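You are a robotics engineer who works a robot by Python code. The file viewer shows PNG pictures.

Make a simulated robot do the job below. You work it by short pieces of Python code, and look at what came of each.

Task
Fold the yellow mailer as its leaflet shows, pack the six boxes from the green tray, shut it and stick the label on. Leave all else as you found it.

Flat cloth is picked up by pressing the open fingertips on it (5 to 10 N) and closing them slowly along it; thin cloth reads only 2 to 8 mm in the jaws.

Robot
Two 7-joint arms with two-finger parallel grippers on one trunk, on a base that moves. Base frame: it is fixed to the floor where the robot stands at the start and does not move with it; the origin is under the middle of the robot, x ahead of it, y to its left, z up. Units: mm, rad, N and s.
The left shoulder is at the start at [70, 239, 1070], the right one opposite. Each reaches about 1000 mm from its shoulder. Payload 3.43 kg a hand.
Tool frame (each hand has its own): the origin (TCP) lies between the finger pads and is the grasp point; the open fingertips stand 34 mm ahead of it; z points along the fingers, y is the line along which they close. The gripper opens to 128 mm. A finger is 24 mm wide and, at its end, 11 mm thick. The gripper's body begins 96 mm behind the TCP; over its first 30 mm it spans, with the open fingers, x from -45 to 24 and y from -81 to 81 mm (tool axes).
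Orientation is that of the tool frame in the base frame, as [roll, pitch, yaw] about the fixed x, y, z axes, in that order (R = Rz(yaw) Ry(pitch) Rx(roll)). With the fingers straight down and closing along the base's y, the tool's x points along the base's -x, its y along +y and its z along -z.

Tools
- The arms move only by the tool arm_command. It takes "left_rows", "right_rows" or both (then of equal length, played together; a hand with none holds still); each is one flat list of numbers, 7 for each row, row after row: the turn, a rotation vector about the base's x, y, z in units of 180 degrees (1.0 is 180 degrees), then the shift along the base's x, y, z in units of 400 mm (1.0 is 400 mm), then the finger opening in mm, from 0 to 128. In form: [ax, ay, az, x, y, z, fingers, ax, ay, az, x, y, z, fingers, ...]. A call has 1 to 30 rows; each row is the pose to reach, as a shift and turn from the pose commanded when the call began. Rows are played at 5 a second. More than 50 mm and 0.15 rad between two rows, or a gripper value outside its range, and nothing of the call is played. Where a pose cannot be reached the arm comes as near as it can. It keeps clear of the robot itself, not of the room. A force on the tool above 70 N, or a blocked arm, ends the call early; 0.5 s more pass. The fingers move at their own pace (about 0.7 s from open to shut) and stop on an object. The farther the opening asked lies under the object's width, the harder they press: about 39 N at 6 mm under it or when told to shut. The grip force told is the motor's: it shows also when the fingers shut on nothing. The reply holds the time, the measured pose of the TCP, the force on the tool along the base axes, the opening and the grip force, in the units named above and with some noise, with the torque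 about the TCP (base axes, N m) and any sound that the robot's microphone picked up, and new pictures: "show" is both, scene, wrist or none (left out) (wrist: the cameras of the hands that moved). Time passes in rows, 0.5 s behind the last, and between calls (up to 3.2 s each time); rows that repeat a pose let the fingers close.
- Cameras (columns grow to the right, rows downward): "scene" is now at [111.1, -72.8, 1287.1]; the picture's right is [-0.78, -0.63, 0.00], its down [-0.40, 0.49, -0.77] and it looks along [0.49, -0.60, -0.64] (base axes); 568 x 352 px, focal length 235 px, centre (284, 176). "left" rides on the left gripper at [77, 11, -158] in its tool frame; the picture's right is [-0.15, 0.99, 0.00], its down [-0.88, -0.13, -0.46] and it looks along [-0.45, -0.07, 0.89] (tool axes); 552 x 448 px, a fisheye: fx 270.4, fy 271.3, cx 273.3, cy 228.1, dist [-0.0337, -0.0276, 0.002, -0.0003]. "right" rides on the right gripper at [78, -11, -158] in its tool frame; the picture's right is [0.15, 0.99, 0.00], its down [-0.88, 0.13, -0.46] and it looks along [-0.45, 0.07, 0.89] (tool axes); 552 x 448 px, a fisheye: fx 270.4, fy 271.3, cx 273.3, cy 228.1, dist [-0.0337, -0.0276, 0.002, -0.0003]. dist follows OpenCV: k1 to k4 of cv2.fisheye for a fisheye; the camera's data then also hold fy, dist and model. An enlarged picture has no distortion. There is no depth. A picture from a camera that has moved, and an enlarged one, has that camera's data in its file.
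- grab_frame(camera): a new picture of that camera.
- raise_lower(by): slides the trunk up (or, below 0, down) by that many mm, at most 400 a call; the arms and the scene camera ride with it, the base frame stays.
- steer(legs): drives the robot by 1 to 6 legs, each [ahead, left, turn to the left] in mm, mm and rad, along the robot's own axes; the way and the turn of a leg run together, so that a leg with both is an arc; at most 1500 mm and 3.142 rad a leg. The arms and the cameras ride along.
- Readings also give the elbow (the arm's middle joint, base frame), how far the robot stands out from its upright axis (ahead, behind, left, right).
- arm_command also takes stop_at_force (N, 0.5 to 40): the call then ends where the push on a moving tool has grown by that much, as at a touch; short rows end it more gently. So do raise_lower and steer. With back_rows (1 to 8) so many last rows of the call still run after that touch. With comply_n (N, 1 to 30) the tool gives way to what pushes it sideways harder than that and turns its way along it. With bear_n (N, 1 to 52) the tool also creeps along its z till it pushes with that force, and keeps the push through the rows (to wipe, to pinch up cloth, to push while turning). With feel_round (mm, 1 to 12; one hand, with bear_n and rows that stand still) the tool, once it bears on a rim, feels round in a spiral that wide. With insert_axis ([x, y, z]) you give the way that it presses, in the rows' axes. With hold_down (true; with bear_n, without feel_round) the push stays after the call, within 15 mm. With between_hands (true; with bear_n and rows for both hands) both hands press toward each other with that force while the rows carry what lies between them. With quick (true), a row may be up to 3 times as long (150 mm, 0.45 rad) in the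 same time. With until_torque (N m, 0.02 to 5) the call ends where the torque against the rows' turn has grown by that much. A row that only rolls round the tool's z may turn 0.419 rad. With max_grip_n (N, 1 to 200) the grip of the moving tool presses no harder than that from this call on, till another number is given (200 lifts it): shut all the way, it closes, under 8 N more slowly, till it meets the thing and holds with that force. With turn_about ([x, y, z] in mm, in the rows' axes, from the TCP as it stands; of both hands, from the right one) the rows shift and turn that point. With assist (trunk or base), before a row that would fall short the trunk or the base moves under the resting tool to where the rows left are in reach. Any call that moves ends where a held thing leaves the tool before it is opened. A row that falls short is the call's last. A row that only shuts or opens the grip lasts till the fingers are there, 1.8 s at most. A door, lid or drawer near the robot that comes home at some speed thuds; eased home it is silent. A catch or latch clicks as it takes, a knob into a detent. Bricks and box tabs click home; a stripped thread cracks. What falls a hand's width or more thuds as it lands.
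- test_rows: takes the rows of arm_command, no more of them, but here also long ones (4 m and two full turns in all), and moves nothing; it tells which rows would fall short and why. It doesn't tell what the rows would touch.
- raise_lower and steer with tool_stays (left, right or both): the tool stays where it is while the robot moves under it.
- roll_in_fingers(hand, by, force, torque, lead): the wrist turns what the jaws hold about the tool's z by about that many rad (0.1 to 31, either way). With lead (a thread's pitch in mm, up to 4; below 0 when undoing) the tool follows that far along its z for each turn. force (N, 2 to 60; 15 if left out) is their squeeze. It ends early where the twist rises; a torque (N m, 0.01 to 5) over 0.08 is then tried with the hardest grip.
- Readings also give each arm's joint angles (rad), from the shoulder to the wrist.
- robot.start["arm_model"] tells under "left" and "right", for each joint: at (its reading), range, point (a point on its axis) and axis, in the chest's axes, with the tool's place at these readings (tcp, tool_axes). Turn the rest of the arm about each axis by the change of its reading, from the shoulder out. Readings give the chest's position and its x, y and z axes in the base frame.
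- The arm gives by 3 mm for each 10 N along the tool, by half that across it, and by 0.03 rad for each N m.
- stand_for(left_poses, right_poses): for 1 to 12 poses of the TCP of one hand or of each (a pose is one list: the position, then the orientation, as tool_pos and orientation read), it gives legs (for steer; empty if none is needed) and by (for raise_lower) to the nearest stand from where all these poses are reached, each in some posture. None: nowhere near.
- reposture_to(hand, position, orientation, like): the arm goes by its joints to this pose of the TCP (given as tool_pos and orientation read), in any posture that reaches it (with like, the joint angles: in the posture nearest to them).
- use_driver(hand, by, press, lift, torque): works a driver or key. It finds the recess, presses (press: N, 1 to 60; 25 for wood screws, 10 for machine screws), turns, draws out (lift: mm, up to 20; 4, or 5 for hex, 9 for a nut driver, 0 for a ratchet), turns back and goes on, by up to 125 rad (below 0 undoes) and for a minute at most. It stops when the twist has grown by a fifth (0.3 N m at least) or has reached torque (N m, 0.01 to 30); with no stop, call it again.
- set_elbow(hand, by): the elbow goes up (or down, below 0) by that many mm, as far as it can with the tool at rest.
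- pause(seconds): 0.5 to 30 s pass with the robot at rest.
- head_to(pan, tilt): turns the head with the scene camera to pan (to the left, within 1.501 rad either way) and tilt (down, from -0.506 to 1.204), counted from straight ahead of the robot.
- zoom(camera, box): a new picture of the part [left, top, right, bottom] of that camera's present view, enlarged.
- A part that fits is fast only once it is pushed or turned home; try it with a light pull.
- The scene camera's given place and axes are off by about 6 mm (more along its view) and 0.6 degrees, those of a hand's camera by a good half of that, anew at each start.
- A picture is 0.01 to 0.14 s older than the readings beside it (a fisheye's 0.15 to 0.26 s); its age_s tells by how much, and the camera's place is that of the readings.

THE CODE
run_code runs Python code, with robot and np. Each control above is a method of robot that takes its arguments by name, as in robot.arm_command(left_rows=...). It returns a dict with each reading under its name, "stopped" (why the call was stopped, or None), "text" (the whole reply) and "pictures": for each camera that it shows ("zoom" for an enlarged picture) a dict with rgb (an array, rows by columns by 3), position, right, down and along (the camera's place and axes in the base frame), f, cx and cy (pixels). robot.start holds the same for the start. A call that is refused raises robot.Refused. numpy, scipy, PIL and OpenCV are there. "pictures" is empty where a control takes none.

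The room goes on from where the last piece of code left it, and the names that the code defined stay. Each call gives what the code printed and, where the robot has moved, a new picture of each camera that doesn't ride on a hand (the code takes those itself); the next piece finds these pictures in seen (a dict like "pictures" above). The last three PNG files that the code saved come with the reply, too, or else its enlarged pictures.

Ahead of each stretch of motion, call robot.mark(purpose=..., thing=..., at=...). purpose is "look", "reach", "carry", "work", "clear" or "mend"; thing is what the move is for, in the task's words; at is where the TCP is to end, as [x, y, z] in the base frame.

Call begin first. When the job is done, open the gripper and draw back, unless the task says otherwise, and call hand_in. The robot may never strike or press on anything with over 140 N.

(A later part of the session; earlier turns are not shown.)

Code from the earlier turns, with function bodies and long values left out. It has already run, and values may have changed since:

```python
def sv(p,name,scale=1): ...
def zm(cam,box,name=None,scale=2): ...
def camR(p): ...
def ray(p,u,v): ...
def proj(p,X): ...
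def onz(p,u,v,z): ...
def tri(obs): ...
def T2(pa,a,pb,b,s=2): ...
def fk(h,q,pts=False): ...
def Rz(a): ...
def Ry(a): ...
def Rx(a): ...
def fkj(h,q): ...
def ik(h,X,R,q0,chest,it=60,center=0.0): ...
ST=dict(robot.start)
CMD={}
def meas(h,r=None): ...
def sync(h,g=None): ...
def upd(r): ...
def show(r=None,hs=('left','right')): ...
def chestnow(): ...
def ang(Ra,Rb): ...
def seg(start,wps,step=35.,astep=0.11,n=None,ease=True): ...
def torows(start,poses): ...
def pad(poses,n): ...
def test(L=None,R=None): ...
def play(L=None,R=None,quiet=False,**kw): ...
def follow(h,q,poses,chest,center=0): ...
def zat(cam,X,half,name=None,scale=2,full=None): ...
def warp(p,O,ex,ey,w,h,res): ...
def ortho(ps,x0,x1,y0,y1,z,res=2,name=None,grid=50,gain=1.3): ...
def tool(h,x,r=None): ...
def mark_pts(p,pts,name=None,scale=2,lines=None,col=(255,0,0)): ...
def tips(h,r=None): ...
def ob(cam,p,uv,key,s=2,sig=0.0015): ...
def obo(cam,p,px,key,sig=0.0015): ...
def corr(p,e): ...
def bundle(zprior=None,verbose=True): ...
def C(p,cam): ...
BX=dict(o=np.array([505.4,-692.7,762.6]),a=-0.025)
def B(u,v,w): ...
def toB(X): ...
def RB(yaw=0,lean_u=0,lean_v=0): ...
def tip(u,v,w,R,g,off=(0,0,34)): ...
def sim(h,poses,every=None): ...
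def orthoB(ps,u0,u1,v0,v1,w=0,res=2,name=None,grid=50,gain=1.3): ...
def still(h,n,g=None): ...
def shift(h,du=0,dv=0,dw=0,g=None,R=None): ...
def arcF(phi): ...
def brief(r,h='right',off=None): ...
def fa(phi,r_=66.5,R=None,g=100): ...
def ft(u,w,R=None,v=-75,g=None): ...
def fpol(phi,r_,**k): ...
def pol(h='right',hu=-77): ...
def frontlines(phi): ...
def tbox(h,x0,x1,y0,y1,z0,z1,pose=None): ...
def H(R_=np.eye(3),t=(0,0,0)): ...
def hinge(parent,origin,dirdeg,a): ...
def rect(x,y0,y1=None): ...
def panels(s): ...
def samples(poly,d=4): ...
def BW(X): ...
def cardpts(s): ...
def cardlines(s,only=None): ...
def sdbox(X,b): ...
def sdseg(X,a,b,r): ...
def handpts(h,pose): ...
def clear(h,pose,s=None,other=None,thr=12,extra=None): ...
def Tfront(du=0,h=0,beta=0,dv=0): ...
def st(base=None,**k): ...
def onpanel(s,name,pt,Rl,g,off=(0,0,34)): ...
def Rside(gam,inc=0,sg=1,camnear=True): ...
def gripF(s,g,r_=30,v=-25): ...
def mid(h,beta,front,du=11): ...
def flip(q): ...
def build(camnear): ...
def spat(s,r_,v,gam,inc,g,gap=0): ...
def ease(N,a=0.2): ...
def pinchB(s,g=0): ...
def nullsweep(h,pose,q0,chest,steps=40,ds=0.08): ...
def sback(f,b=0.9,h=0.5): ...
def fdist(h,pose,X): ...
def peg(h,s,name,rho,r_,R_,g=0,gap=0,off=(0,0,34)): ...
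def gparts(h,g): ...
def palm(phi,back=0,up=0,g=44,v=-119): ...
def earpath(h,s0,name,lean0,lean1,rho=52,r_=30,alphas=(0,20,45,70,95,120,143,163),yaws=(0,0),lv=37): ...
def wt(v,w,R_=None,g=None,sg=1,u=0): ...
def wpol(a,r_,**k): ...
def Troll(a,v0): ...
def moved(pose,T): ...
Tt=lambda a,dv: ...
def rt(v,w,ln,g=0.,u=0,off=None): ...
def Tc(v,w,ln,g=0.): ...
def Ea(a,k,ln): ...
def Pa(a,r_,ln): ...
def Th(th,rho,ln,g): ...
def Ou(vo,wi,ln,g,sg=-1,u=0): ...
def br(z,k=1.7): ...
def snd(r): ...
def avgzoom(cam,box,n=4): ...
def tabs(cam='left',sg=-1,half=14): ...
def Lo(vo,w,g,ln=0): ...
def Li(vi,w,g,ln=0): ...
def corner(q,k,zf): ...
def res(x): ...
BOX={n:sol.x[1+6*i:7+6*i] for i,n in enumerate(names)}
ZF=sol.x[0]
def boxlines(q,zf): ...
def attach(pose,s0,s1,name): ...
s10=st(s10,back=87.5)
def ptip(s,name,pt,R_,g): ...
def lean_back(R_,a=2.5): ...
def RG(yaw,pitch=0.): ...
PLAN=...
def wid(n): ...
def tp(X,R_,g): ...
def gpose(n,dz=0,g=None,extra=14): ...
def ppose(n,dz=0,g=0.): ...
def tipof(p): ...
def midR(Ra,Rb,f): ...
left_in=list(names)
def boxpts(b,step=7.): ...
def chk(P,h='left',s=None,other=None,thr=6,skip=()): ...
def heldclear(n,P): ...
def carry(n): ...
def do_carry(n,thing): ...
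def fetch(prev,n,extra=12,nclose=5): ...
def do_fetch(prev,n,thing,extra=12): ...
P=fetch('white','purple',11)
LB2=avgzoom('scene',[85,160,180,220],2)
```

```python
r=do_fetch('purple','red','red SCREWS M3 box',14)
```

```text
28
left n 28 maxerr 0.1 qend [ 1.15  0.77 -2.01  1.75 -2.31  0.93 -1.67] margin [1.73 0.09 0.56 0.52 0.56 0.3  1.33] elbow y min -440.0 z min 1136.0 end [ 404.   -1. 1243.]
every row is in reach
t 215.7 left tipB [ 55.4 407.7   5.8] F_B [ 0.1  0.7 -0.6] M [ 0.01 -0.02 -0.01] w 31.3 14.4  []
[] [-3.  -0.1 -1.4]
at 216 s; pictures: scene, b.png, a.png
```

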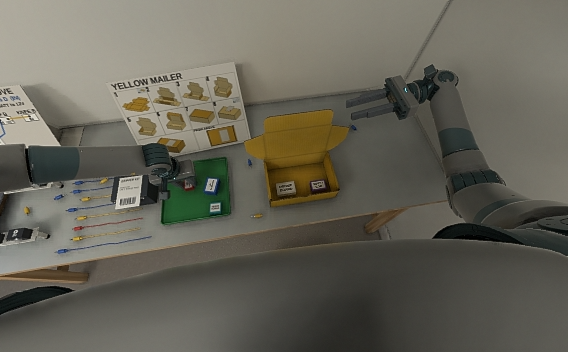

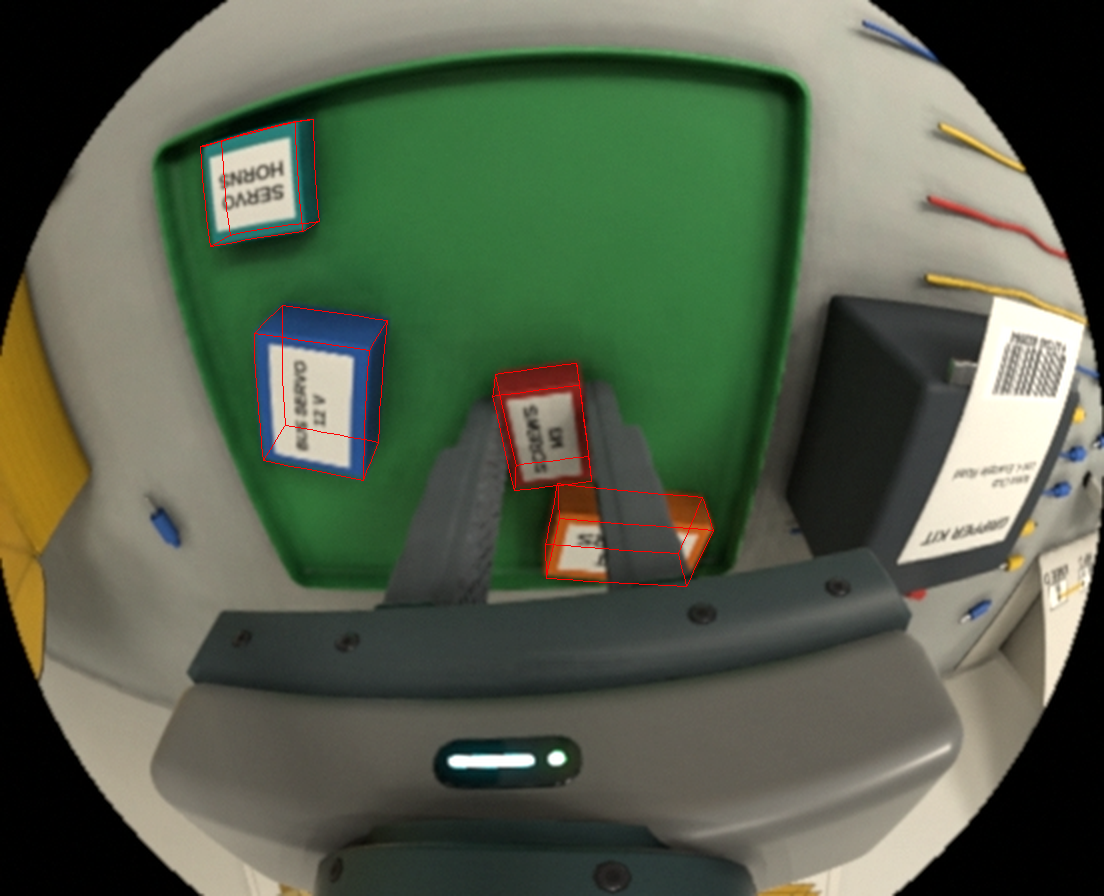

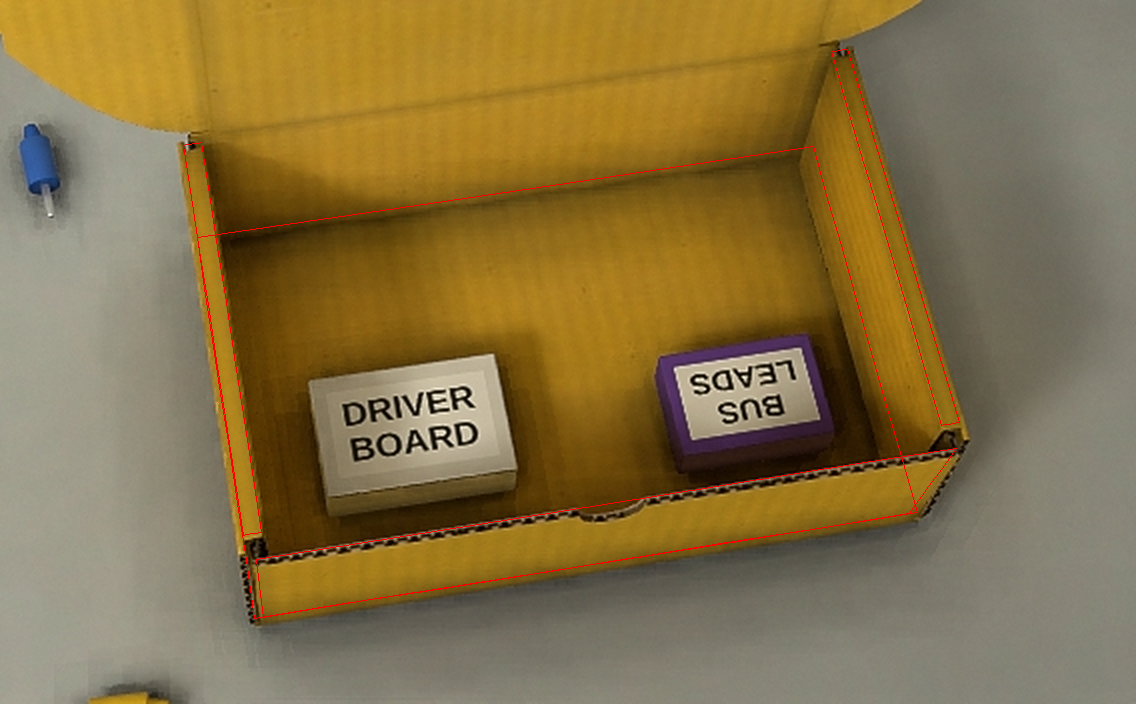

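```python
print(ST['left_joint angles'],ST['left_elbow'])
PLAN['red']['uv']=(41,11.6)
o=sim('left',carry('red'))
r=do_carry('red','red SCREWS M3 box'); print(ST['left_joint angles'],ST['left_elbow'])
```

```text
[1.124, 0.784, -1.969, 1.765, -2.316, 0.942, -1.689] [394.1, 3.8, 1239.9]
left n 18 maxerr 0.1 qend [ 1.05 -0.05 -1.89  1.32 -2.22  1.21 -1.51] margin [1.74 0.36 0.6  0.5  0.56 0.65 1.32] elbow y min -329.0 z min 1169.0 end [ 456. -329. 1169.]
18 held clearance 13
every row is in reach
t 219.8 left tipB [41.1 11.1  4.7] F_B [-0.4 -0.4 -0.8] M [-0.03  0.01 -0.01] w 31.3 13.9  []
[] [-0.9 -0.4 -0.7]
[1.065, -0.038, -1.902, 1.344, -2.217, 1.197, -1.496] [455.3, -328.1, 1171.0]
at 220 s; pictures: scene, b.png
```

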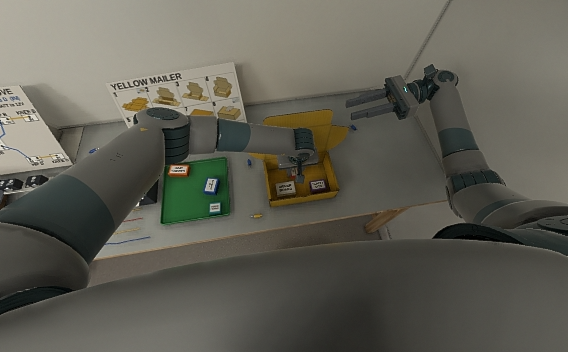

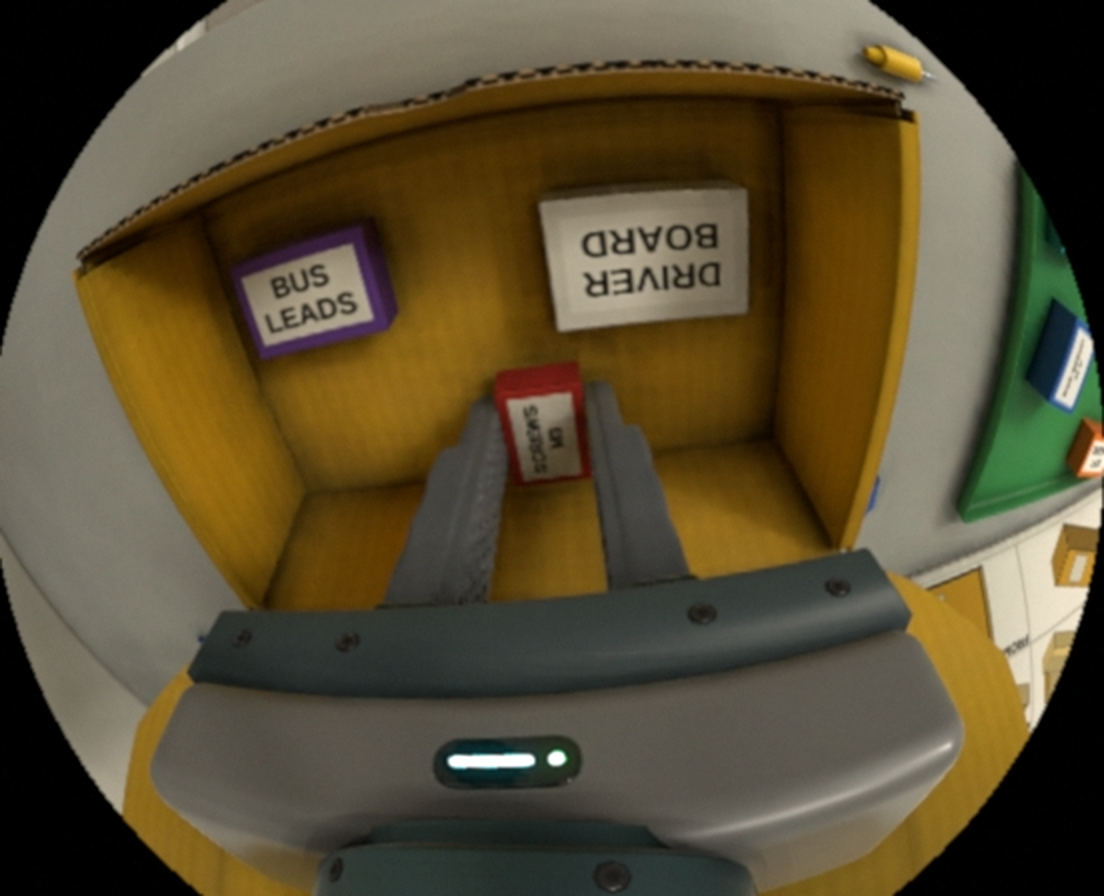

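```python
TS2=avgzoom('scene',[152,150,248,215],2)
mark_pts(br(C(TS2,'scene'),1.4),[],'c.png',2,lines=sum([boxlines(BOX[k],765) for k in left_in],[]))
r=do_fetch('red','orange','orange SOFT FINGERS box',11)
```

```text
25
left n 25 maxerr 0.1 qend [ 1.21  0.77 -2.03  1.56 -2.08  0.77 -2.21] margin [1.65 0.36 0.54 0.59 0.65 0.67 0.79] elbow y min -330.0 z min 1173.0 end [ 413.   -1. 1258.]
every row is in reach
t 226.0 left tipB [118.6 441.2   7.1] F_B [ 0.  -0.7 -1. ] M [-0.01  0.01 -0.02] w 68.5 15.1  []
[] [-0.4 -0.6 -0.1]
at 226 s; pictures: scene, c.png, b.png, a.png
```

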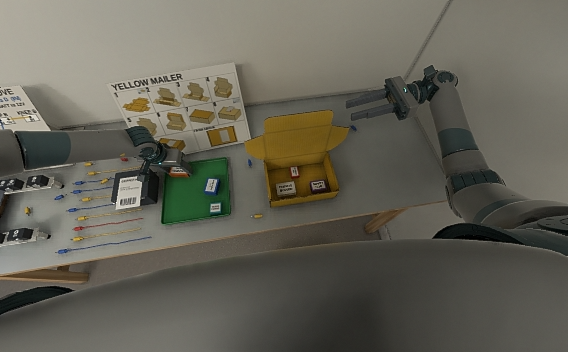

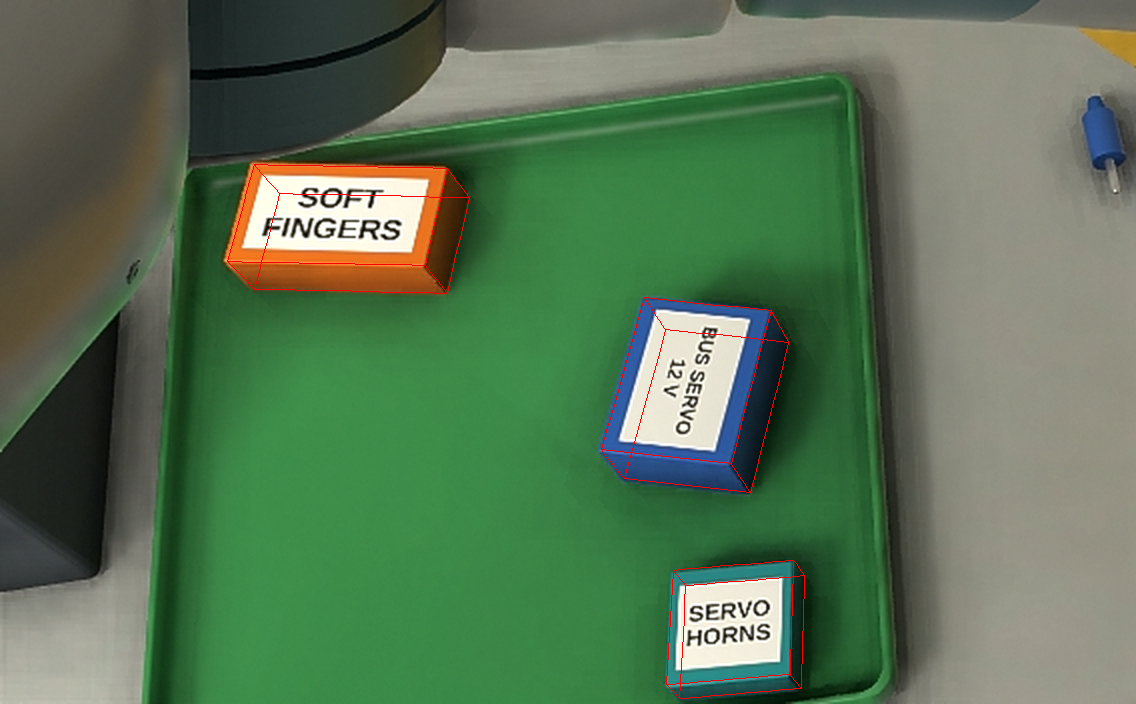

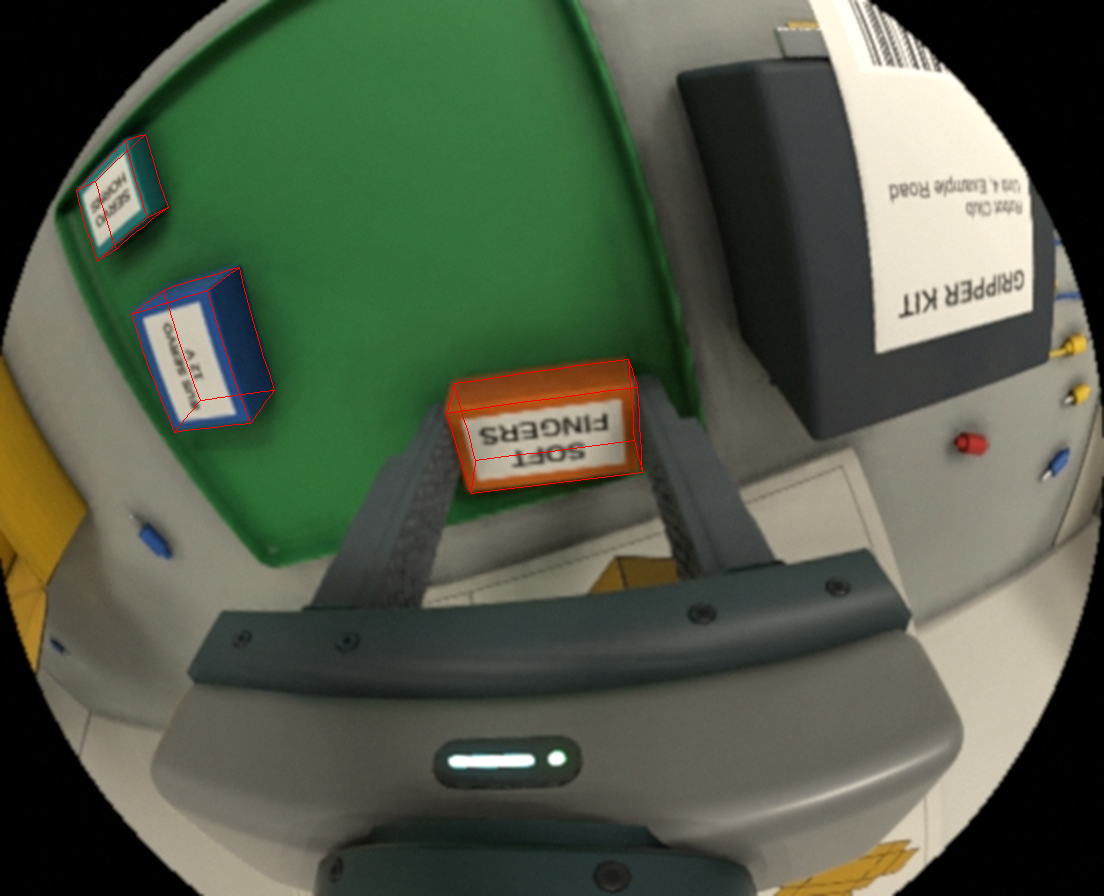

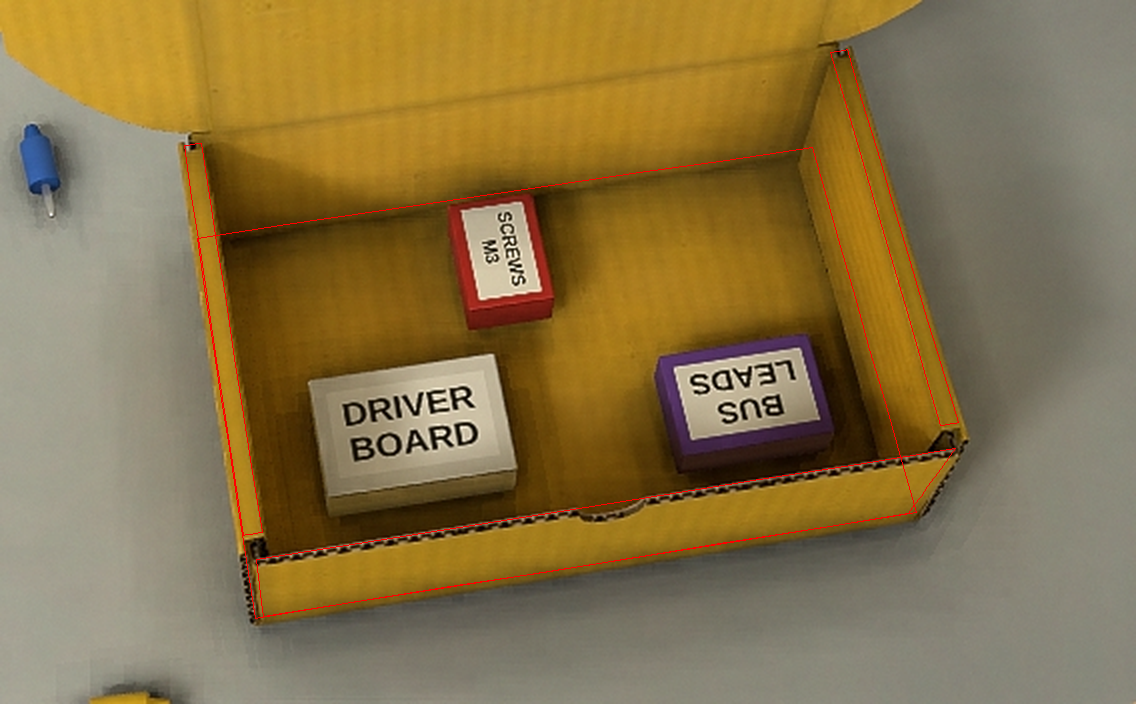

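```python
z=zat('scene',B(0,0,30),55,None); pz=C(z,'scene')
for nm,h_,uvs in [('red',17,[(449,204),(534,194),(553,302),(466,313)]),('white',19,[(309,380),(494,354),(517,467),(327,495)]),('purple',16.5,[(657,354),(808,334),(834,432),(677,457)]),('walls inner top',74.5,[(204,150),(265,538),(831,57),(936,430)])]:
    print(nm,[tuple(toB(onz(pz,u/2,v/2,762.3+h_))[:2].round(1).tolist()) for u,v in uvs])
LB3=avgzoom('left',[385,5,465,85],2); sv(br(LB3,1.2),'c.png',2)
LB3f=robot.grab_frame(camera='left')['pictures']['left']
LB4=avgzoom('scene',[85,160,180,220],2)
P=carry('orange'); o=sim('left',P); print(heldclear('orange',P)); chk(P,'left',s10,[CMD['right']],thr=14,skip=('orange',))
```

```text
red [(66.0, 25.5), (64.9, -6.8), (19.3, -4.9), (20.1, 27.5)]
white [(2.1, 88.5), (1.2, 20.7), (-43.7, 20.9), (-43.1, 89.0)]
purple [(-7.5, -38.2), (-8.8, -94.5), (-48.3, -94.2), (-48.4, -36.5)]
walls inner top [(70.8, 113.8), (-76.8, 113.7), (71.8, -113.7), (-76.0, -112.1)]
left n 21 maxerr 0.1 qend [ 1.02 -0.22 -1.87  1.08 -2.18  1.19 -1.59] margin [1.69 0.18 0.57 0.54 0.63 0.65 0.79] elbow y min -400.0 z min 1169.0 end [ 433. -400. 1169.]
[258, 250, 235, 203, 165, 130, 100, 70, 44, 35, 35, 33, 30, 26, 22, 18, 15, 14, 13, 12, 11]
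   left 19 [ 47. -57.  12.] f+/base:11 f-/base:11 table:12
   left 20 [ 47. -57.   5.] f+/base:4 f-/base:4 table:5
at 226 s; pictures: c.png
```

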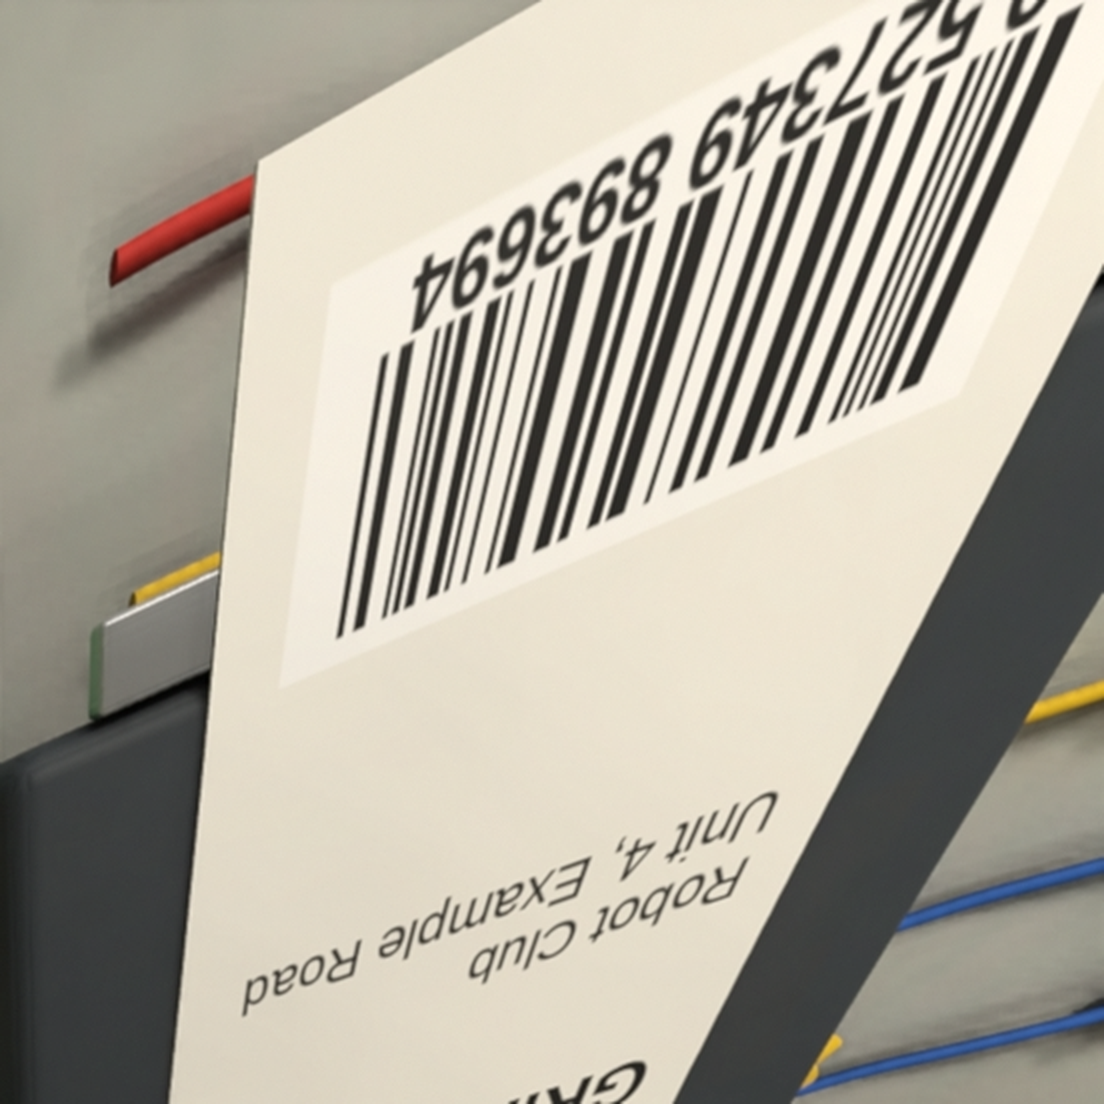

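```python
PLAN['orange']['uv']=(44,-57.0); PLAN['teal']['uv']=(-29,-7.3); PLAN['blue']['uv']=(38,67.8)
r=do_carry('orange','orange SOFT FINGERS box'); print(ST['left_joint angles'],ST['left_elbow'])
```

```text
21 held clearance 13
every row is in reach
t 230.6 left tipB [ 45.9 -58.7   7.1] F_B [ 0.6 -0.1 -0.5] M [-0.01 -0.01 -0.03] w 68.5 15.1  []
[] [ 0.6 -1.8  1.7]
[1.044, -0.209, -1.894, 1.115, -2.166, 1.182, -1.562] [436.3, -398.3, 1173.0]
at 231 s; pictures: scene, b.png
```

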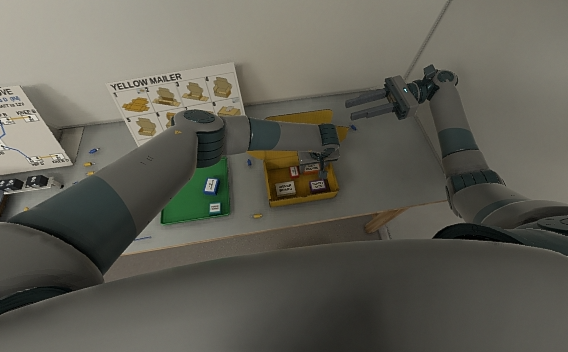

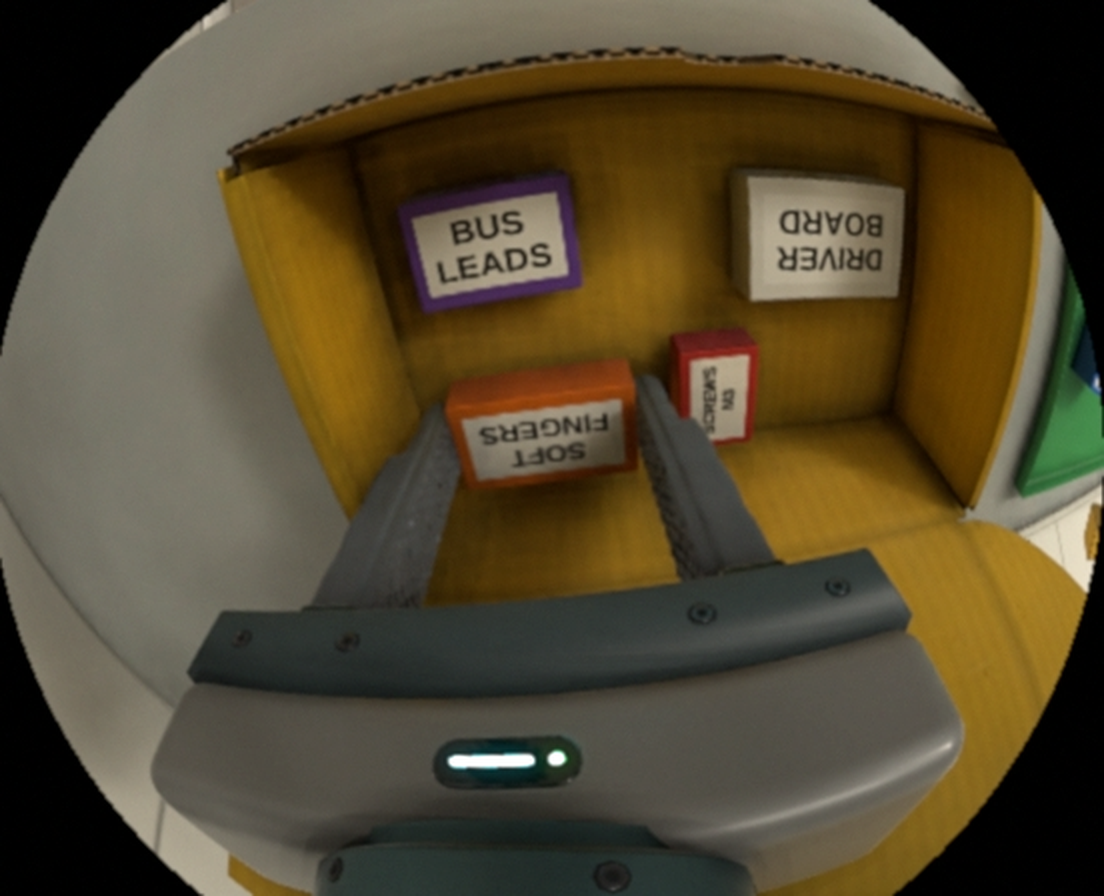

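```python
def fetch(prev,n,extra=12,nclose=5):
    w=ST['left_grip_width']+6.5; P0=[CMD['left'][0].copy()+SETTLE,CMD['left'][1],w]; c=toB(tipof(P0)); G=gpose(n,extra=extra); g0=toB(tipof(G))
    up=lambda dz,g:[P0[0]+[0,0,dz],P0[1],g]
    um=min(c[0],10)
    rel=([up(0,0.)] if np.any(SETTLE) else [])+[up(0,w),up(0.8,w)]
    wp=[up(30,w),up(84 if c[1]>30 else 70,w),tp(B(um*0.5+c[0]*0.5,150 if c[1]>30 else 110,108),midR(P0[1],G[1],0.12),0.5*(w+G[2])),
        tp(B(um*0.5+0.5*g0[0],0.5*(150+g0[1]),98),midR(P0[1],G[1],0.6),G[2]),gpose(n,52,extra=extra),gpose(n,18,extra=extra),G]
    return rel+seg(rel[-1],wp,step=40,astep=0.135)+[[G[0],G[1],0.] for _ in range(nclose)]
SETTLE=np.array([0,1.0,-2.2])
r=do_fetch('orange','blue','blue BUS SERVO box',14)
```

```text
24
   left 0 [ 45. -56.   4.] f+/base:3 f-/base:3 table:4
left n 24 maxerr 0.1 qend [ 1.17  0.64 -2.06  1.82 -2.36  0.94 -1.84] margin [1.7  0.19 0.5  0.52 0.51 0.67 1.16] elbow y min -401.0 z min 1171.0 end [ 432.  -45. 1234.]
every row is in reach
t 236.9 left tipB [ 32.6 322.1   6.7] F_B [ 0.9 -0.3  0.2] M [-0.02  0.06  0.02] w 44.5 12.7  []
[] [-0.4 -0.1 -0.5]
at 237 s; pictures: scene, b.png, a.png
```

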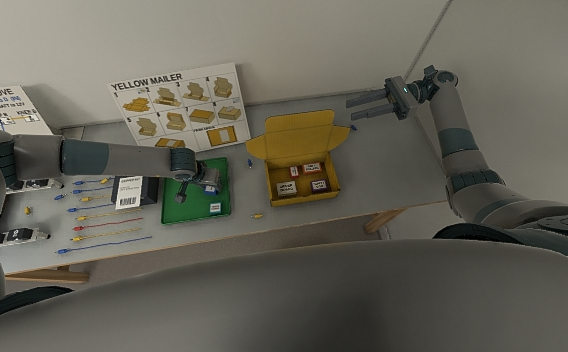

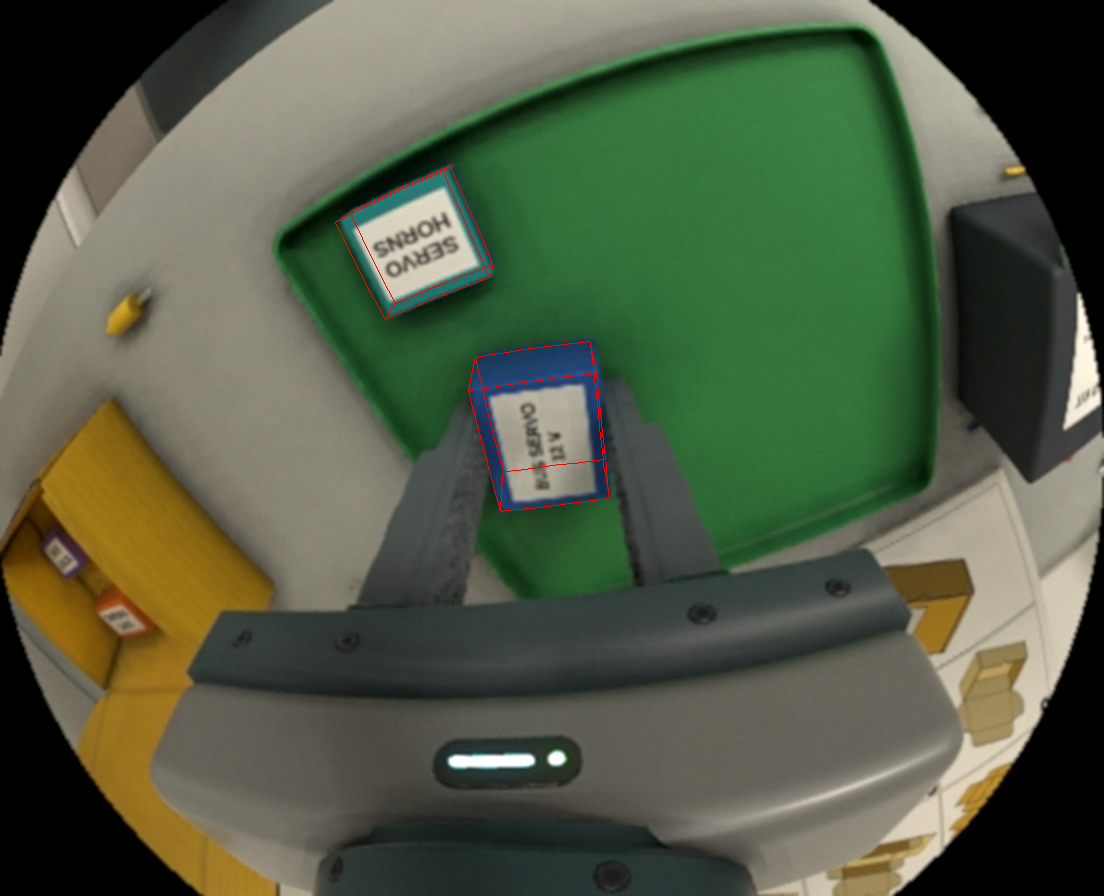

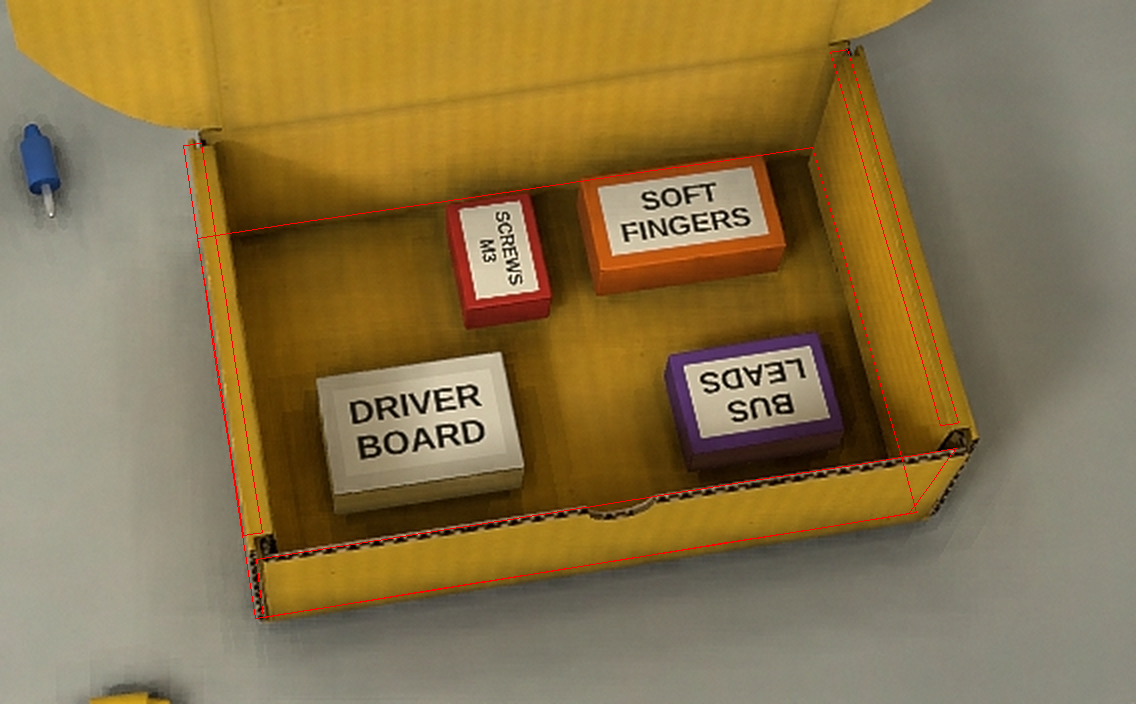

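```python
z=zat('scene',B(0,0,30),55,None); pz2=C(z,'scene')
import cv2
def track(pa,pb,uvs,zs,half=14,srch=16):
    A_=cv2.resize(np.asarray(pa['rgb']).astype('float32').mean(2),None,fx=2,fy=2,interpolation=cv2.INTER_CUBIC); B_=cv2.resize(np.asarray(pb['rgb']).astype('float32').mean(2),None,fx=2,fy=2,interpolation=cv2.INTER_CUBIC); out=[]
    for (u,v),z_ in zip(uvs,zs):
        t=A_[v-half:v+half+1,u-half:u+half+1]; S_=B_[v-half-srch:v+half+srch+1,u-half-srch:u+half+srch+1]
        m=cv2.matchTemplate(S_,t,cv2.TM_CCOEFF_NORMED); j,i=np.unravel_index(m.argmax(),m.shape)
        a=toB(onz(pa,u/2,v/2,z_)); b=toB(onz(pb,(u+i-srch)/2,(v+j-srch)/2,z_)); out.append((a,b)); print(a[:2].round(1),(b-a)[:2].round(1),round(float(m.max()),2))
    return out
o=track(pz,pz2,[(193,142),(258,550),(840,50),(948,440),(449,204),(466,313),(517,467),(677,457),(37,170)],[836]*4+[779,779,781,779,765])
```

```text
[ 75.2 117.2] [ 0.6 -3.7] 0.93
[-80.2 116.5] [ 0.9 -3.5] 0.86
[  74.6 -117.9] [-0.3 -3.9] 0.89
[ -79.9 -115.3] [-0.2 -3.2] 0.92
[66.2 25.5] [0.2 0.8] 0.97
[20.3 27.4] [0.2 1.1] 0.9
[-43.6  20.9] [ 0.4 -2.6] 0.98
[-48.5 -36.4] [ 0.2 -3.6] 0.97
[114.5 177.3] [ 0.  -0.4] 0.92
at 237 s; pictures: 485_zoom.png
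```

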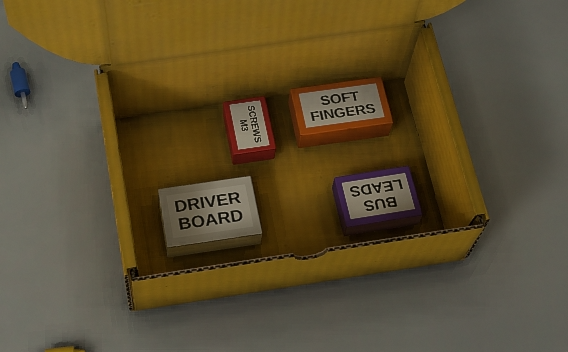

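```python
BX['o']=B(0.3,-3.2,0); BX['a']-=0.004; aB=np.degrees(BX['a'])
PLAN['blue']['uv']=(38,68.0); DZP=-2.3
r=do_carry('blue','blue BUS SERVO box')
```

```text
14 held clearance 10
every row is in reach
t 240.1 left tipB [37.9 66.6  6.7] F_B [1.  0.  3.2] M [-0.07  0.14  0.  ] w 44.5 13.4  []
[] [-1.4 -1.3  1.8]
at 240 s; pictures: scene, b.png
```

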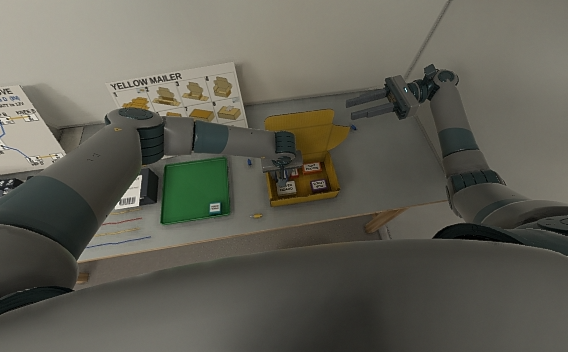

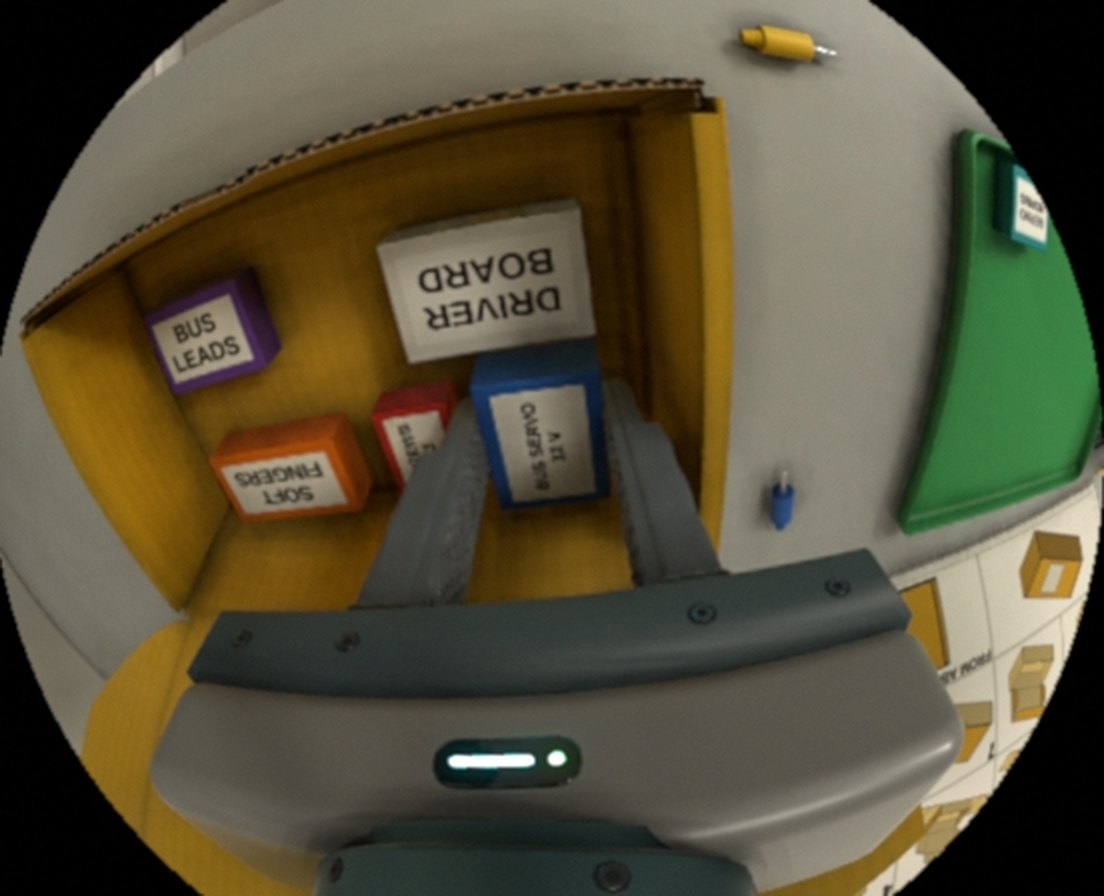

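```python
def fetch(prev,n,extra=12,nclose=5):
    w=ST['left_grip_width']+4.5; P0=[CMD['left'][0].copy()+SETTLE,CMD['left'][1],w]; c=toB(tipof(P0)); G=gpose(n,extra=extra); g0=toB(tipof(G))
    up=lambda dz,g:[P0[0]+[0,0,dz],P0[1],g]
    um=min(c[0],10)
    rel=[up(0.6,w),up(1.5,w)]
    wp=[up(30,w),up(84,w),tp(B(um*0.5+c[0]*0.5,150,108),midR(P0[1],G[1],0.12),w),
        tp(B(um*0.5+0.5*g0[0],0.5*(150+g0[1])+10,95),midR(P0[1],G[1],0.6),G[2]),gpose(n,52,extra=extra),gpose(n,18,extra=extra),G]
    P=seg(rel[-1],wp,step=40,astep=0.135)
    for p in P: p[2]=w if toB(tipof(p))[1]<150 else G[2]
    return rel+P+[[G[0],G[1],0.] for _ in range(nclose)]
SETTLE=np.array([0,0.5,0.])
r=do_fetch('blue','teal','teal SERVO HORNS box',13)
```

```text
20
left n 20 maxerr 0.2 qend [ 1.07  0.66 -2.06  2.02 -2.55  1.13 -1.46] margin [1.74 0.48 0.51 0.35 0.31 0.67 1.52] elbow y min -277.0 z min 1174.0 end [ 412.  -36. 1204.]
every row is in reach
t 246.3 left tipB [-51.3 317.2   8.3] F_B [-0.   0.8  1.6] M [-0.02 -0.04  0.  ] w 39.2 14.7  []
[] [2.4 0.2 1.1]
at 246 s; pictures: scene, b.png, a.png
```

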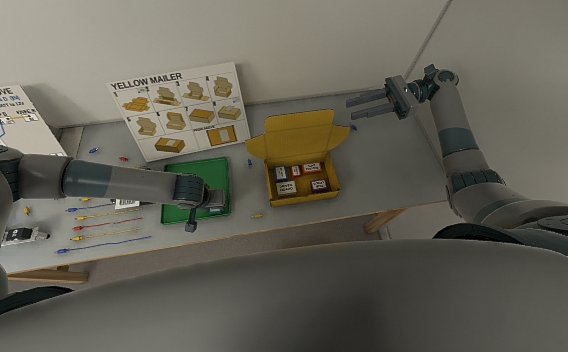

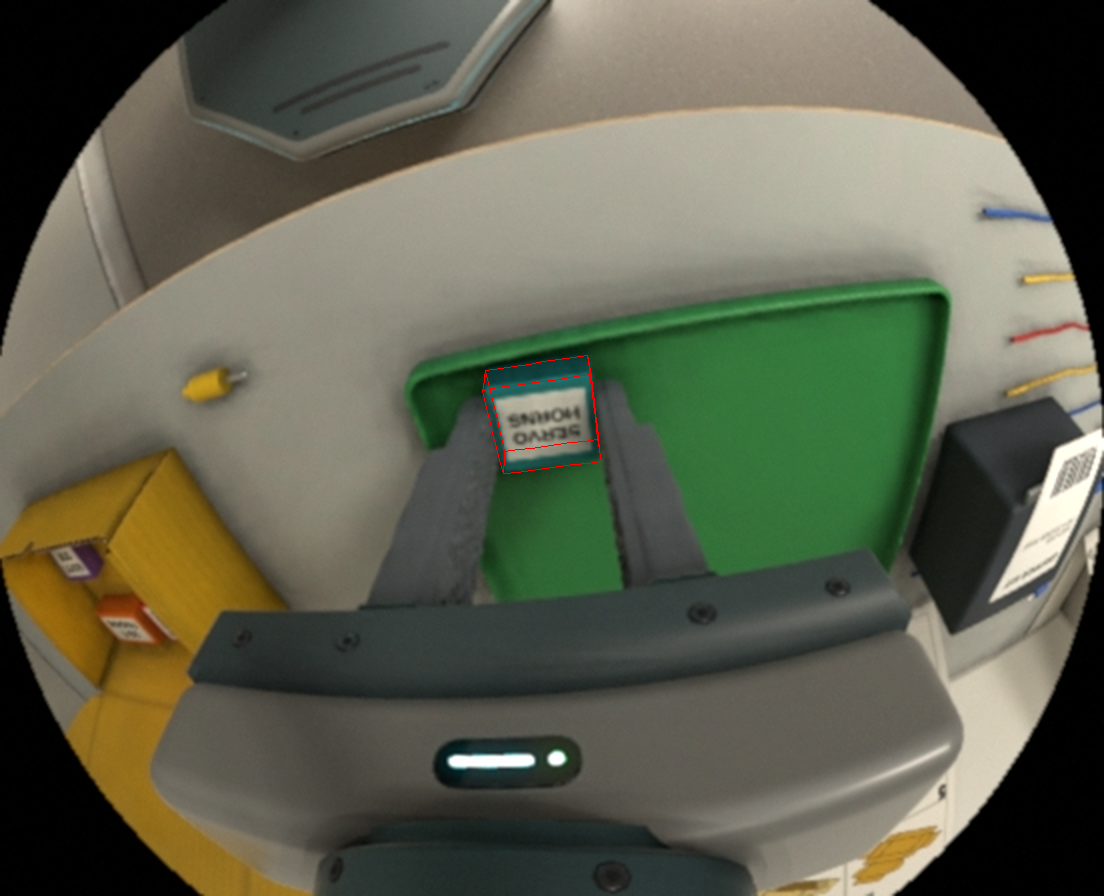

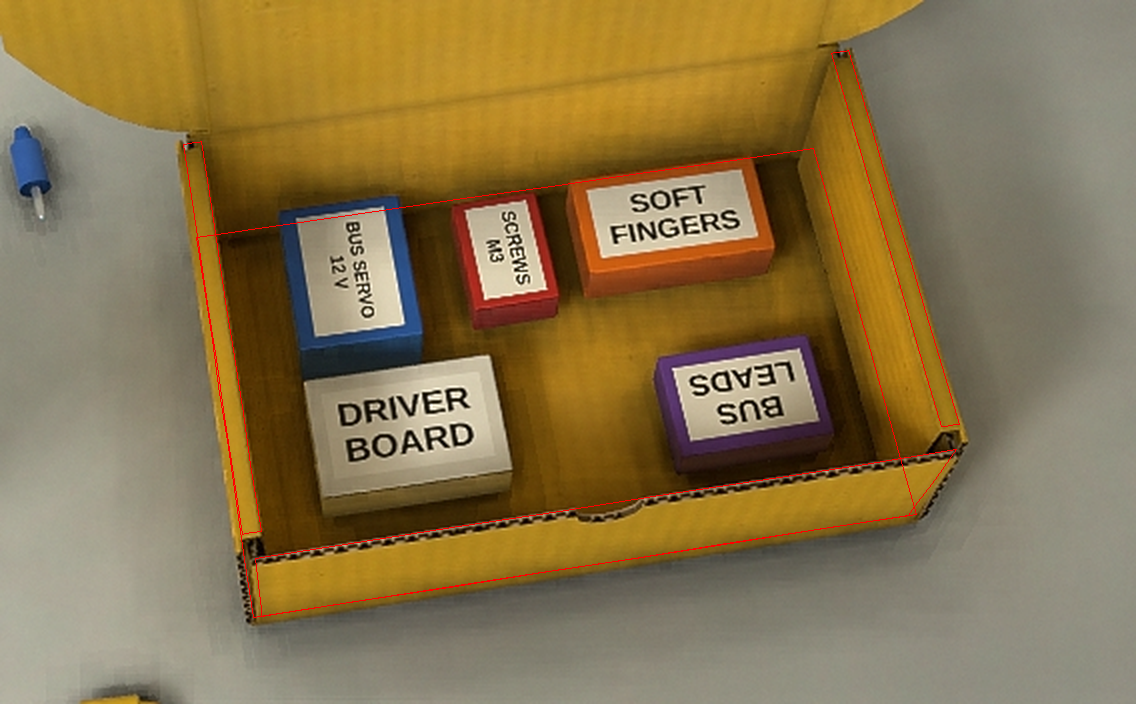

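```python
BX['o']=B(0,0.5,0)
PLAN['teal']['uv']=(-27.5,-5.0); DZP=-1.6
P=carry('teal'); o=sim('left',P)
r=do_carry('teal','teal SERVO HORNS box'); print(ST['left_joint angles'],ST['left_elbow'])
```

```text
left n 23 maxerr 0.1 qend [ 0.85 -0.16 -1.61  1.19 -2.29  1.57 -0.12] margin [1.86 0.24 0.52 0.36 0.32 0.23 1.54] elbow y min -377.0 z min 1111.0 end [ 400. -377. 1111.]
23 held clearance 29
every row is in reach
t 251.3 left tipB [-28.9  -4.    7.2] F_B [-0.   0.5  5.4] M [ 0.01  0.12 -0.05] w 39.2 14.5  []
[] [-1.4 -0.2  1.6]
[0.897, -0.157, -1.686, 1.215, -2.224, 1.534, -0.079] [411.0, -377.4, 1125.7]
at 251 s; pictures: scene, b.png
```

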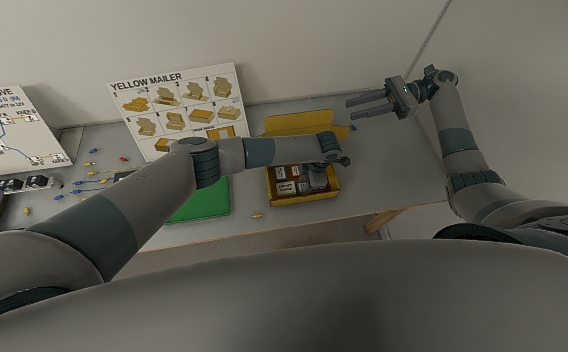

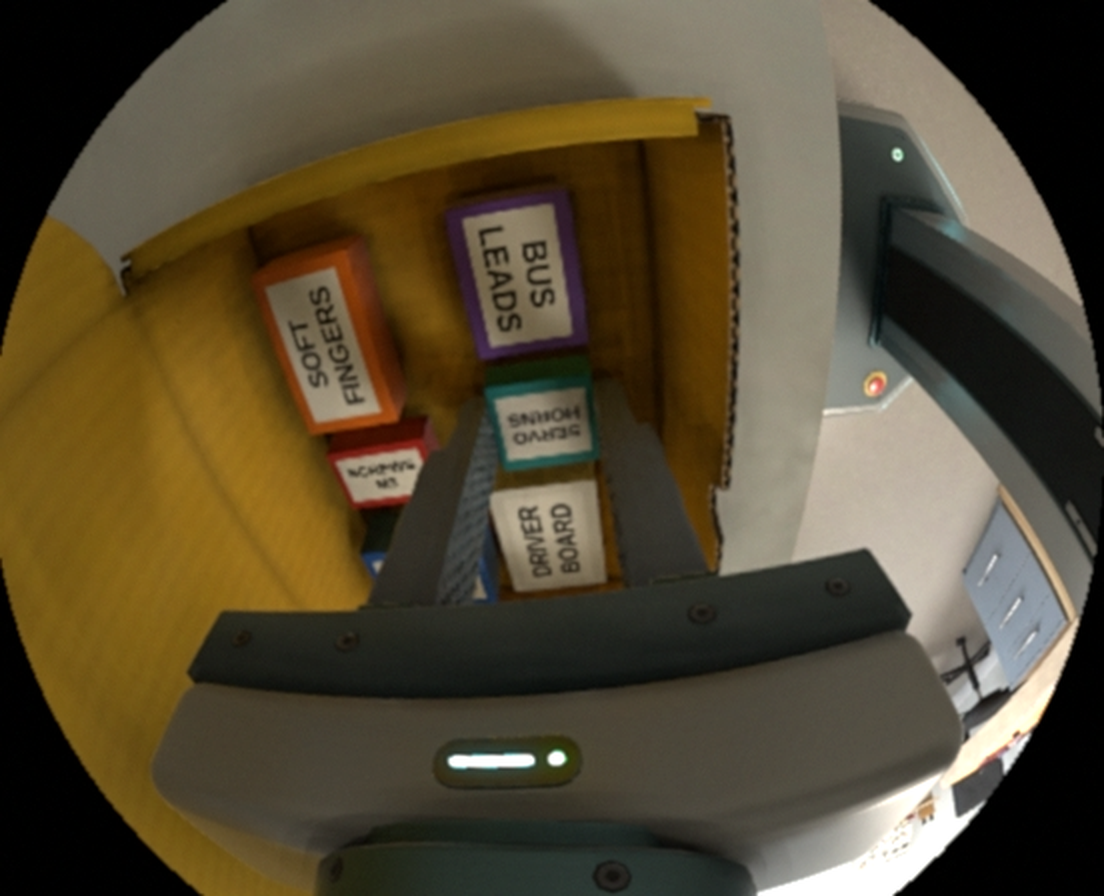

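```python
fR=robot.grab_frame(camera='right')['pictures']['right']
mark_pts(br(C(fR,'right'),1.3),[],'b.png',2,lines=cardlines(s10,['lid','tuck','dL','dR','back','base','sR','sL','front']))
z=zat('scene',B(80,0,200),60,None); mark_pts(br(C(z,'scene'),1.5),[],'a.png',2,lines=cardlines(s10,['lid','tuck','dL','dR','back']))
```

```text
at 251 s; pictures: b.png, a.png
```

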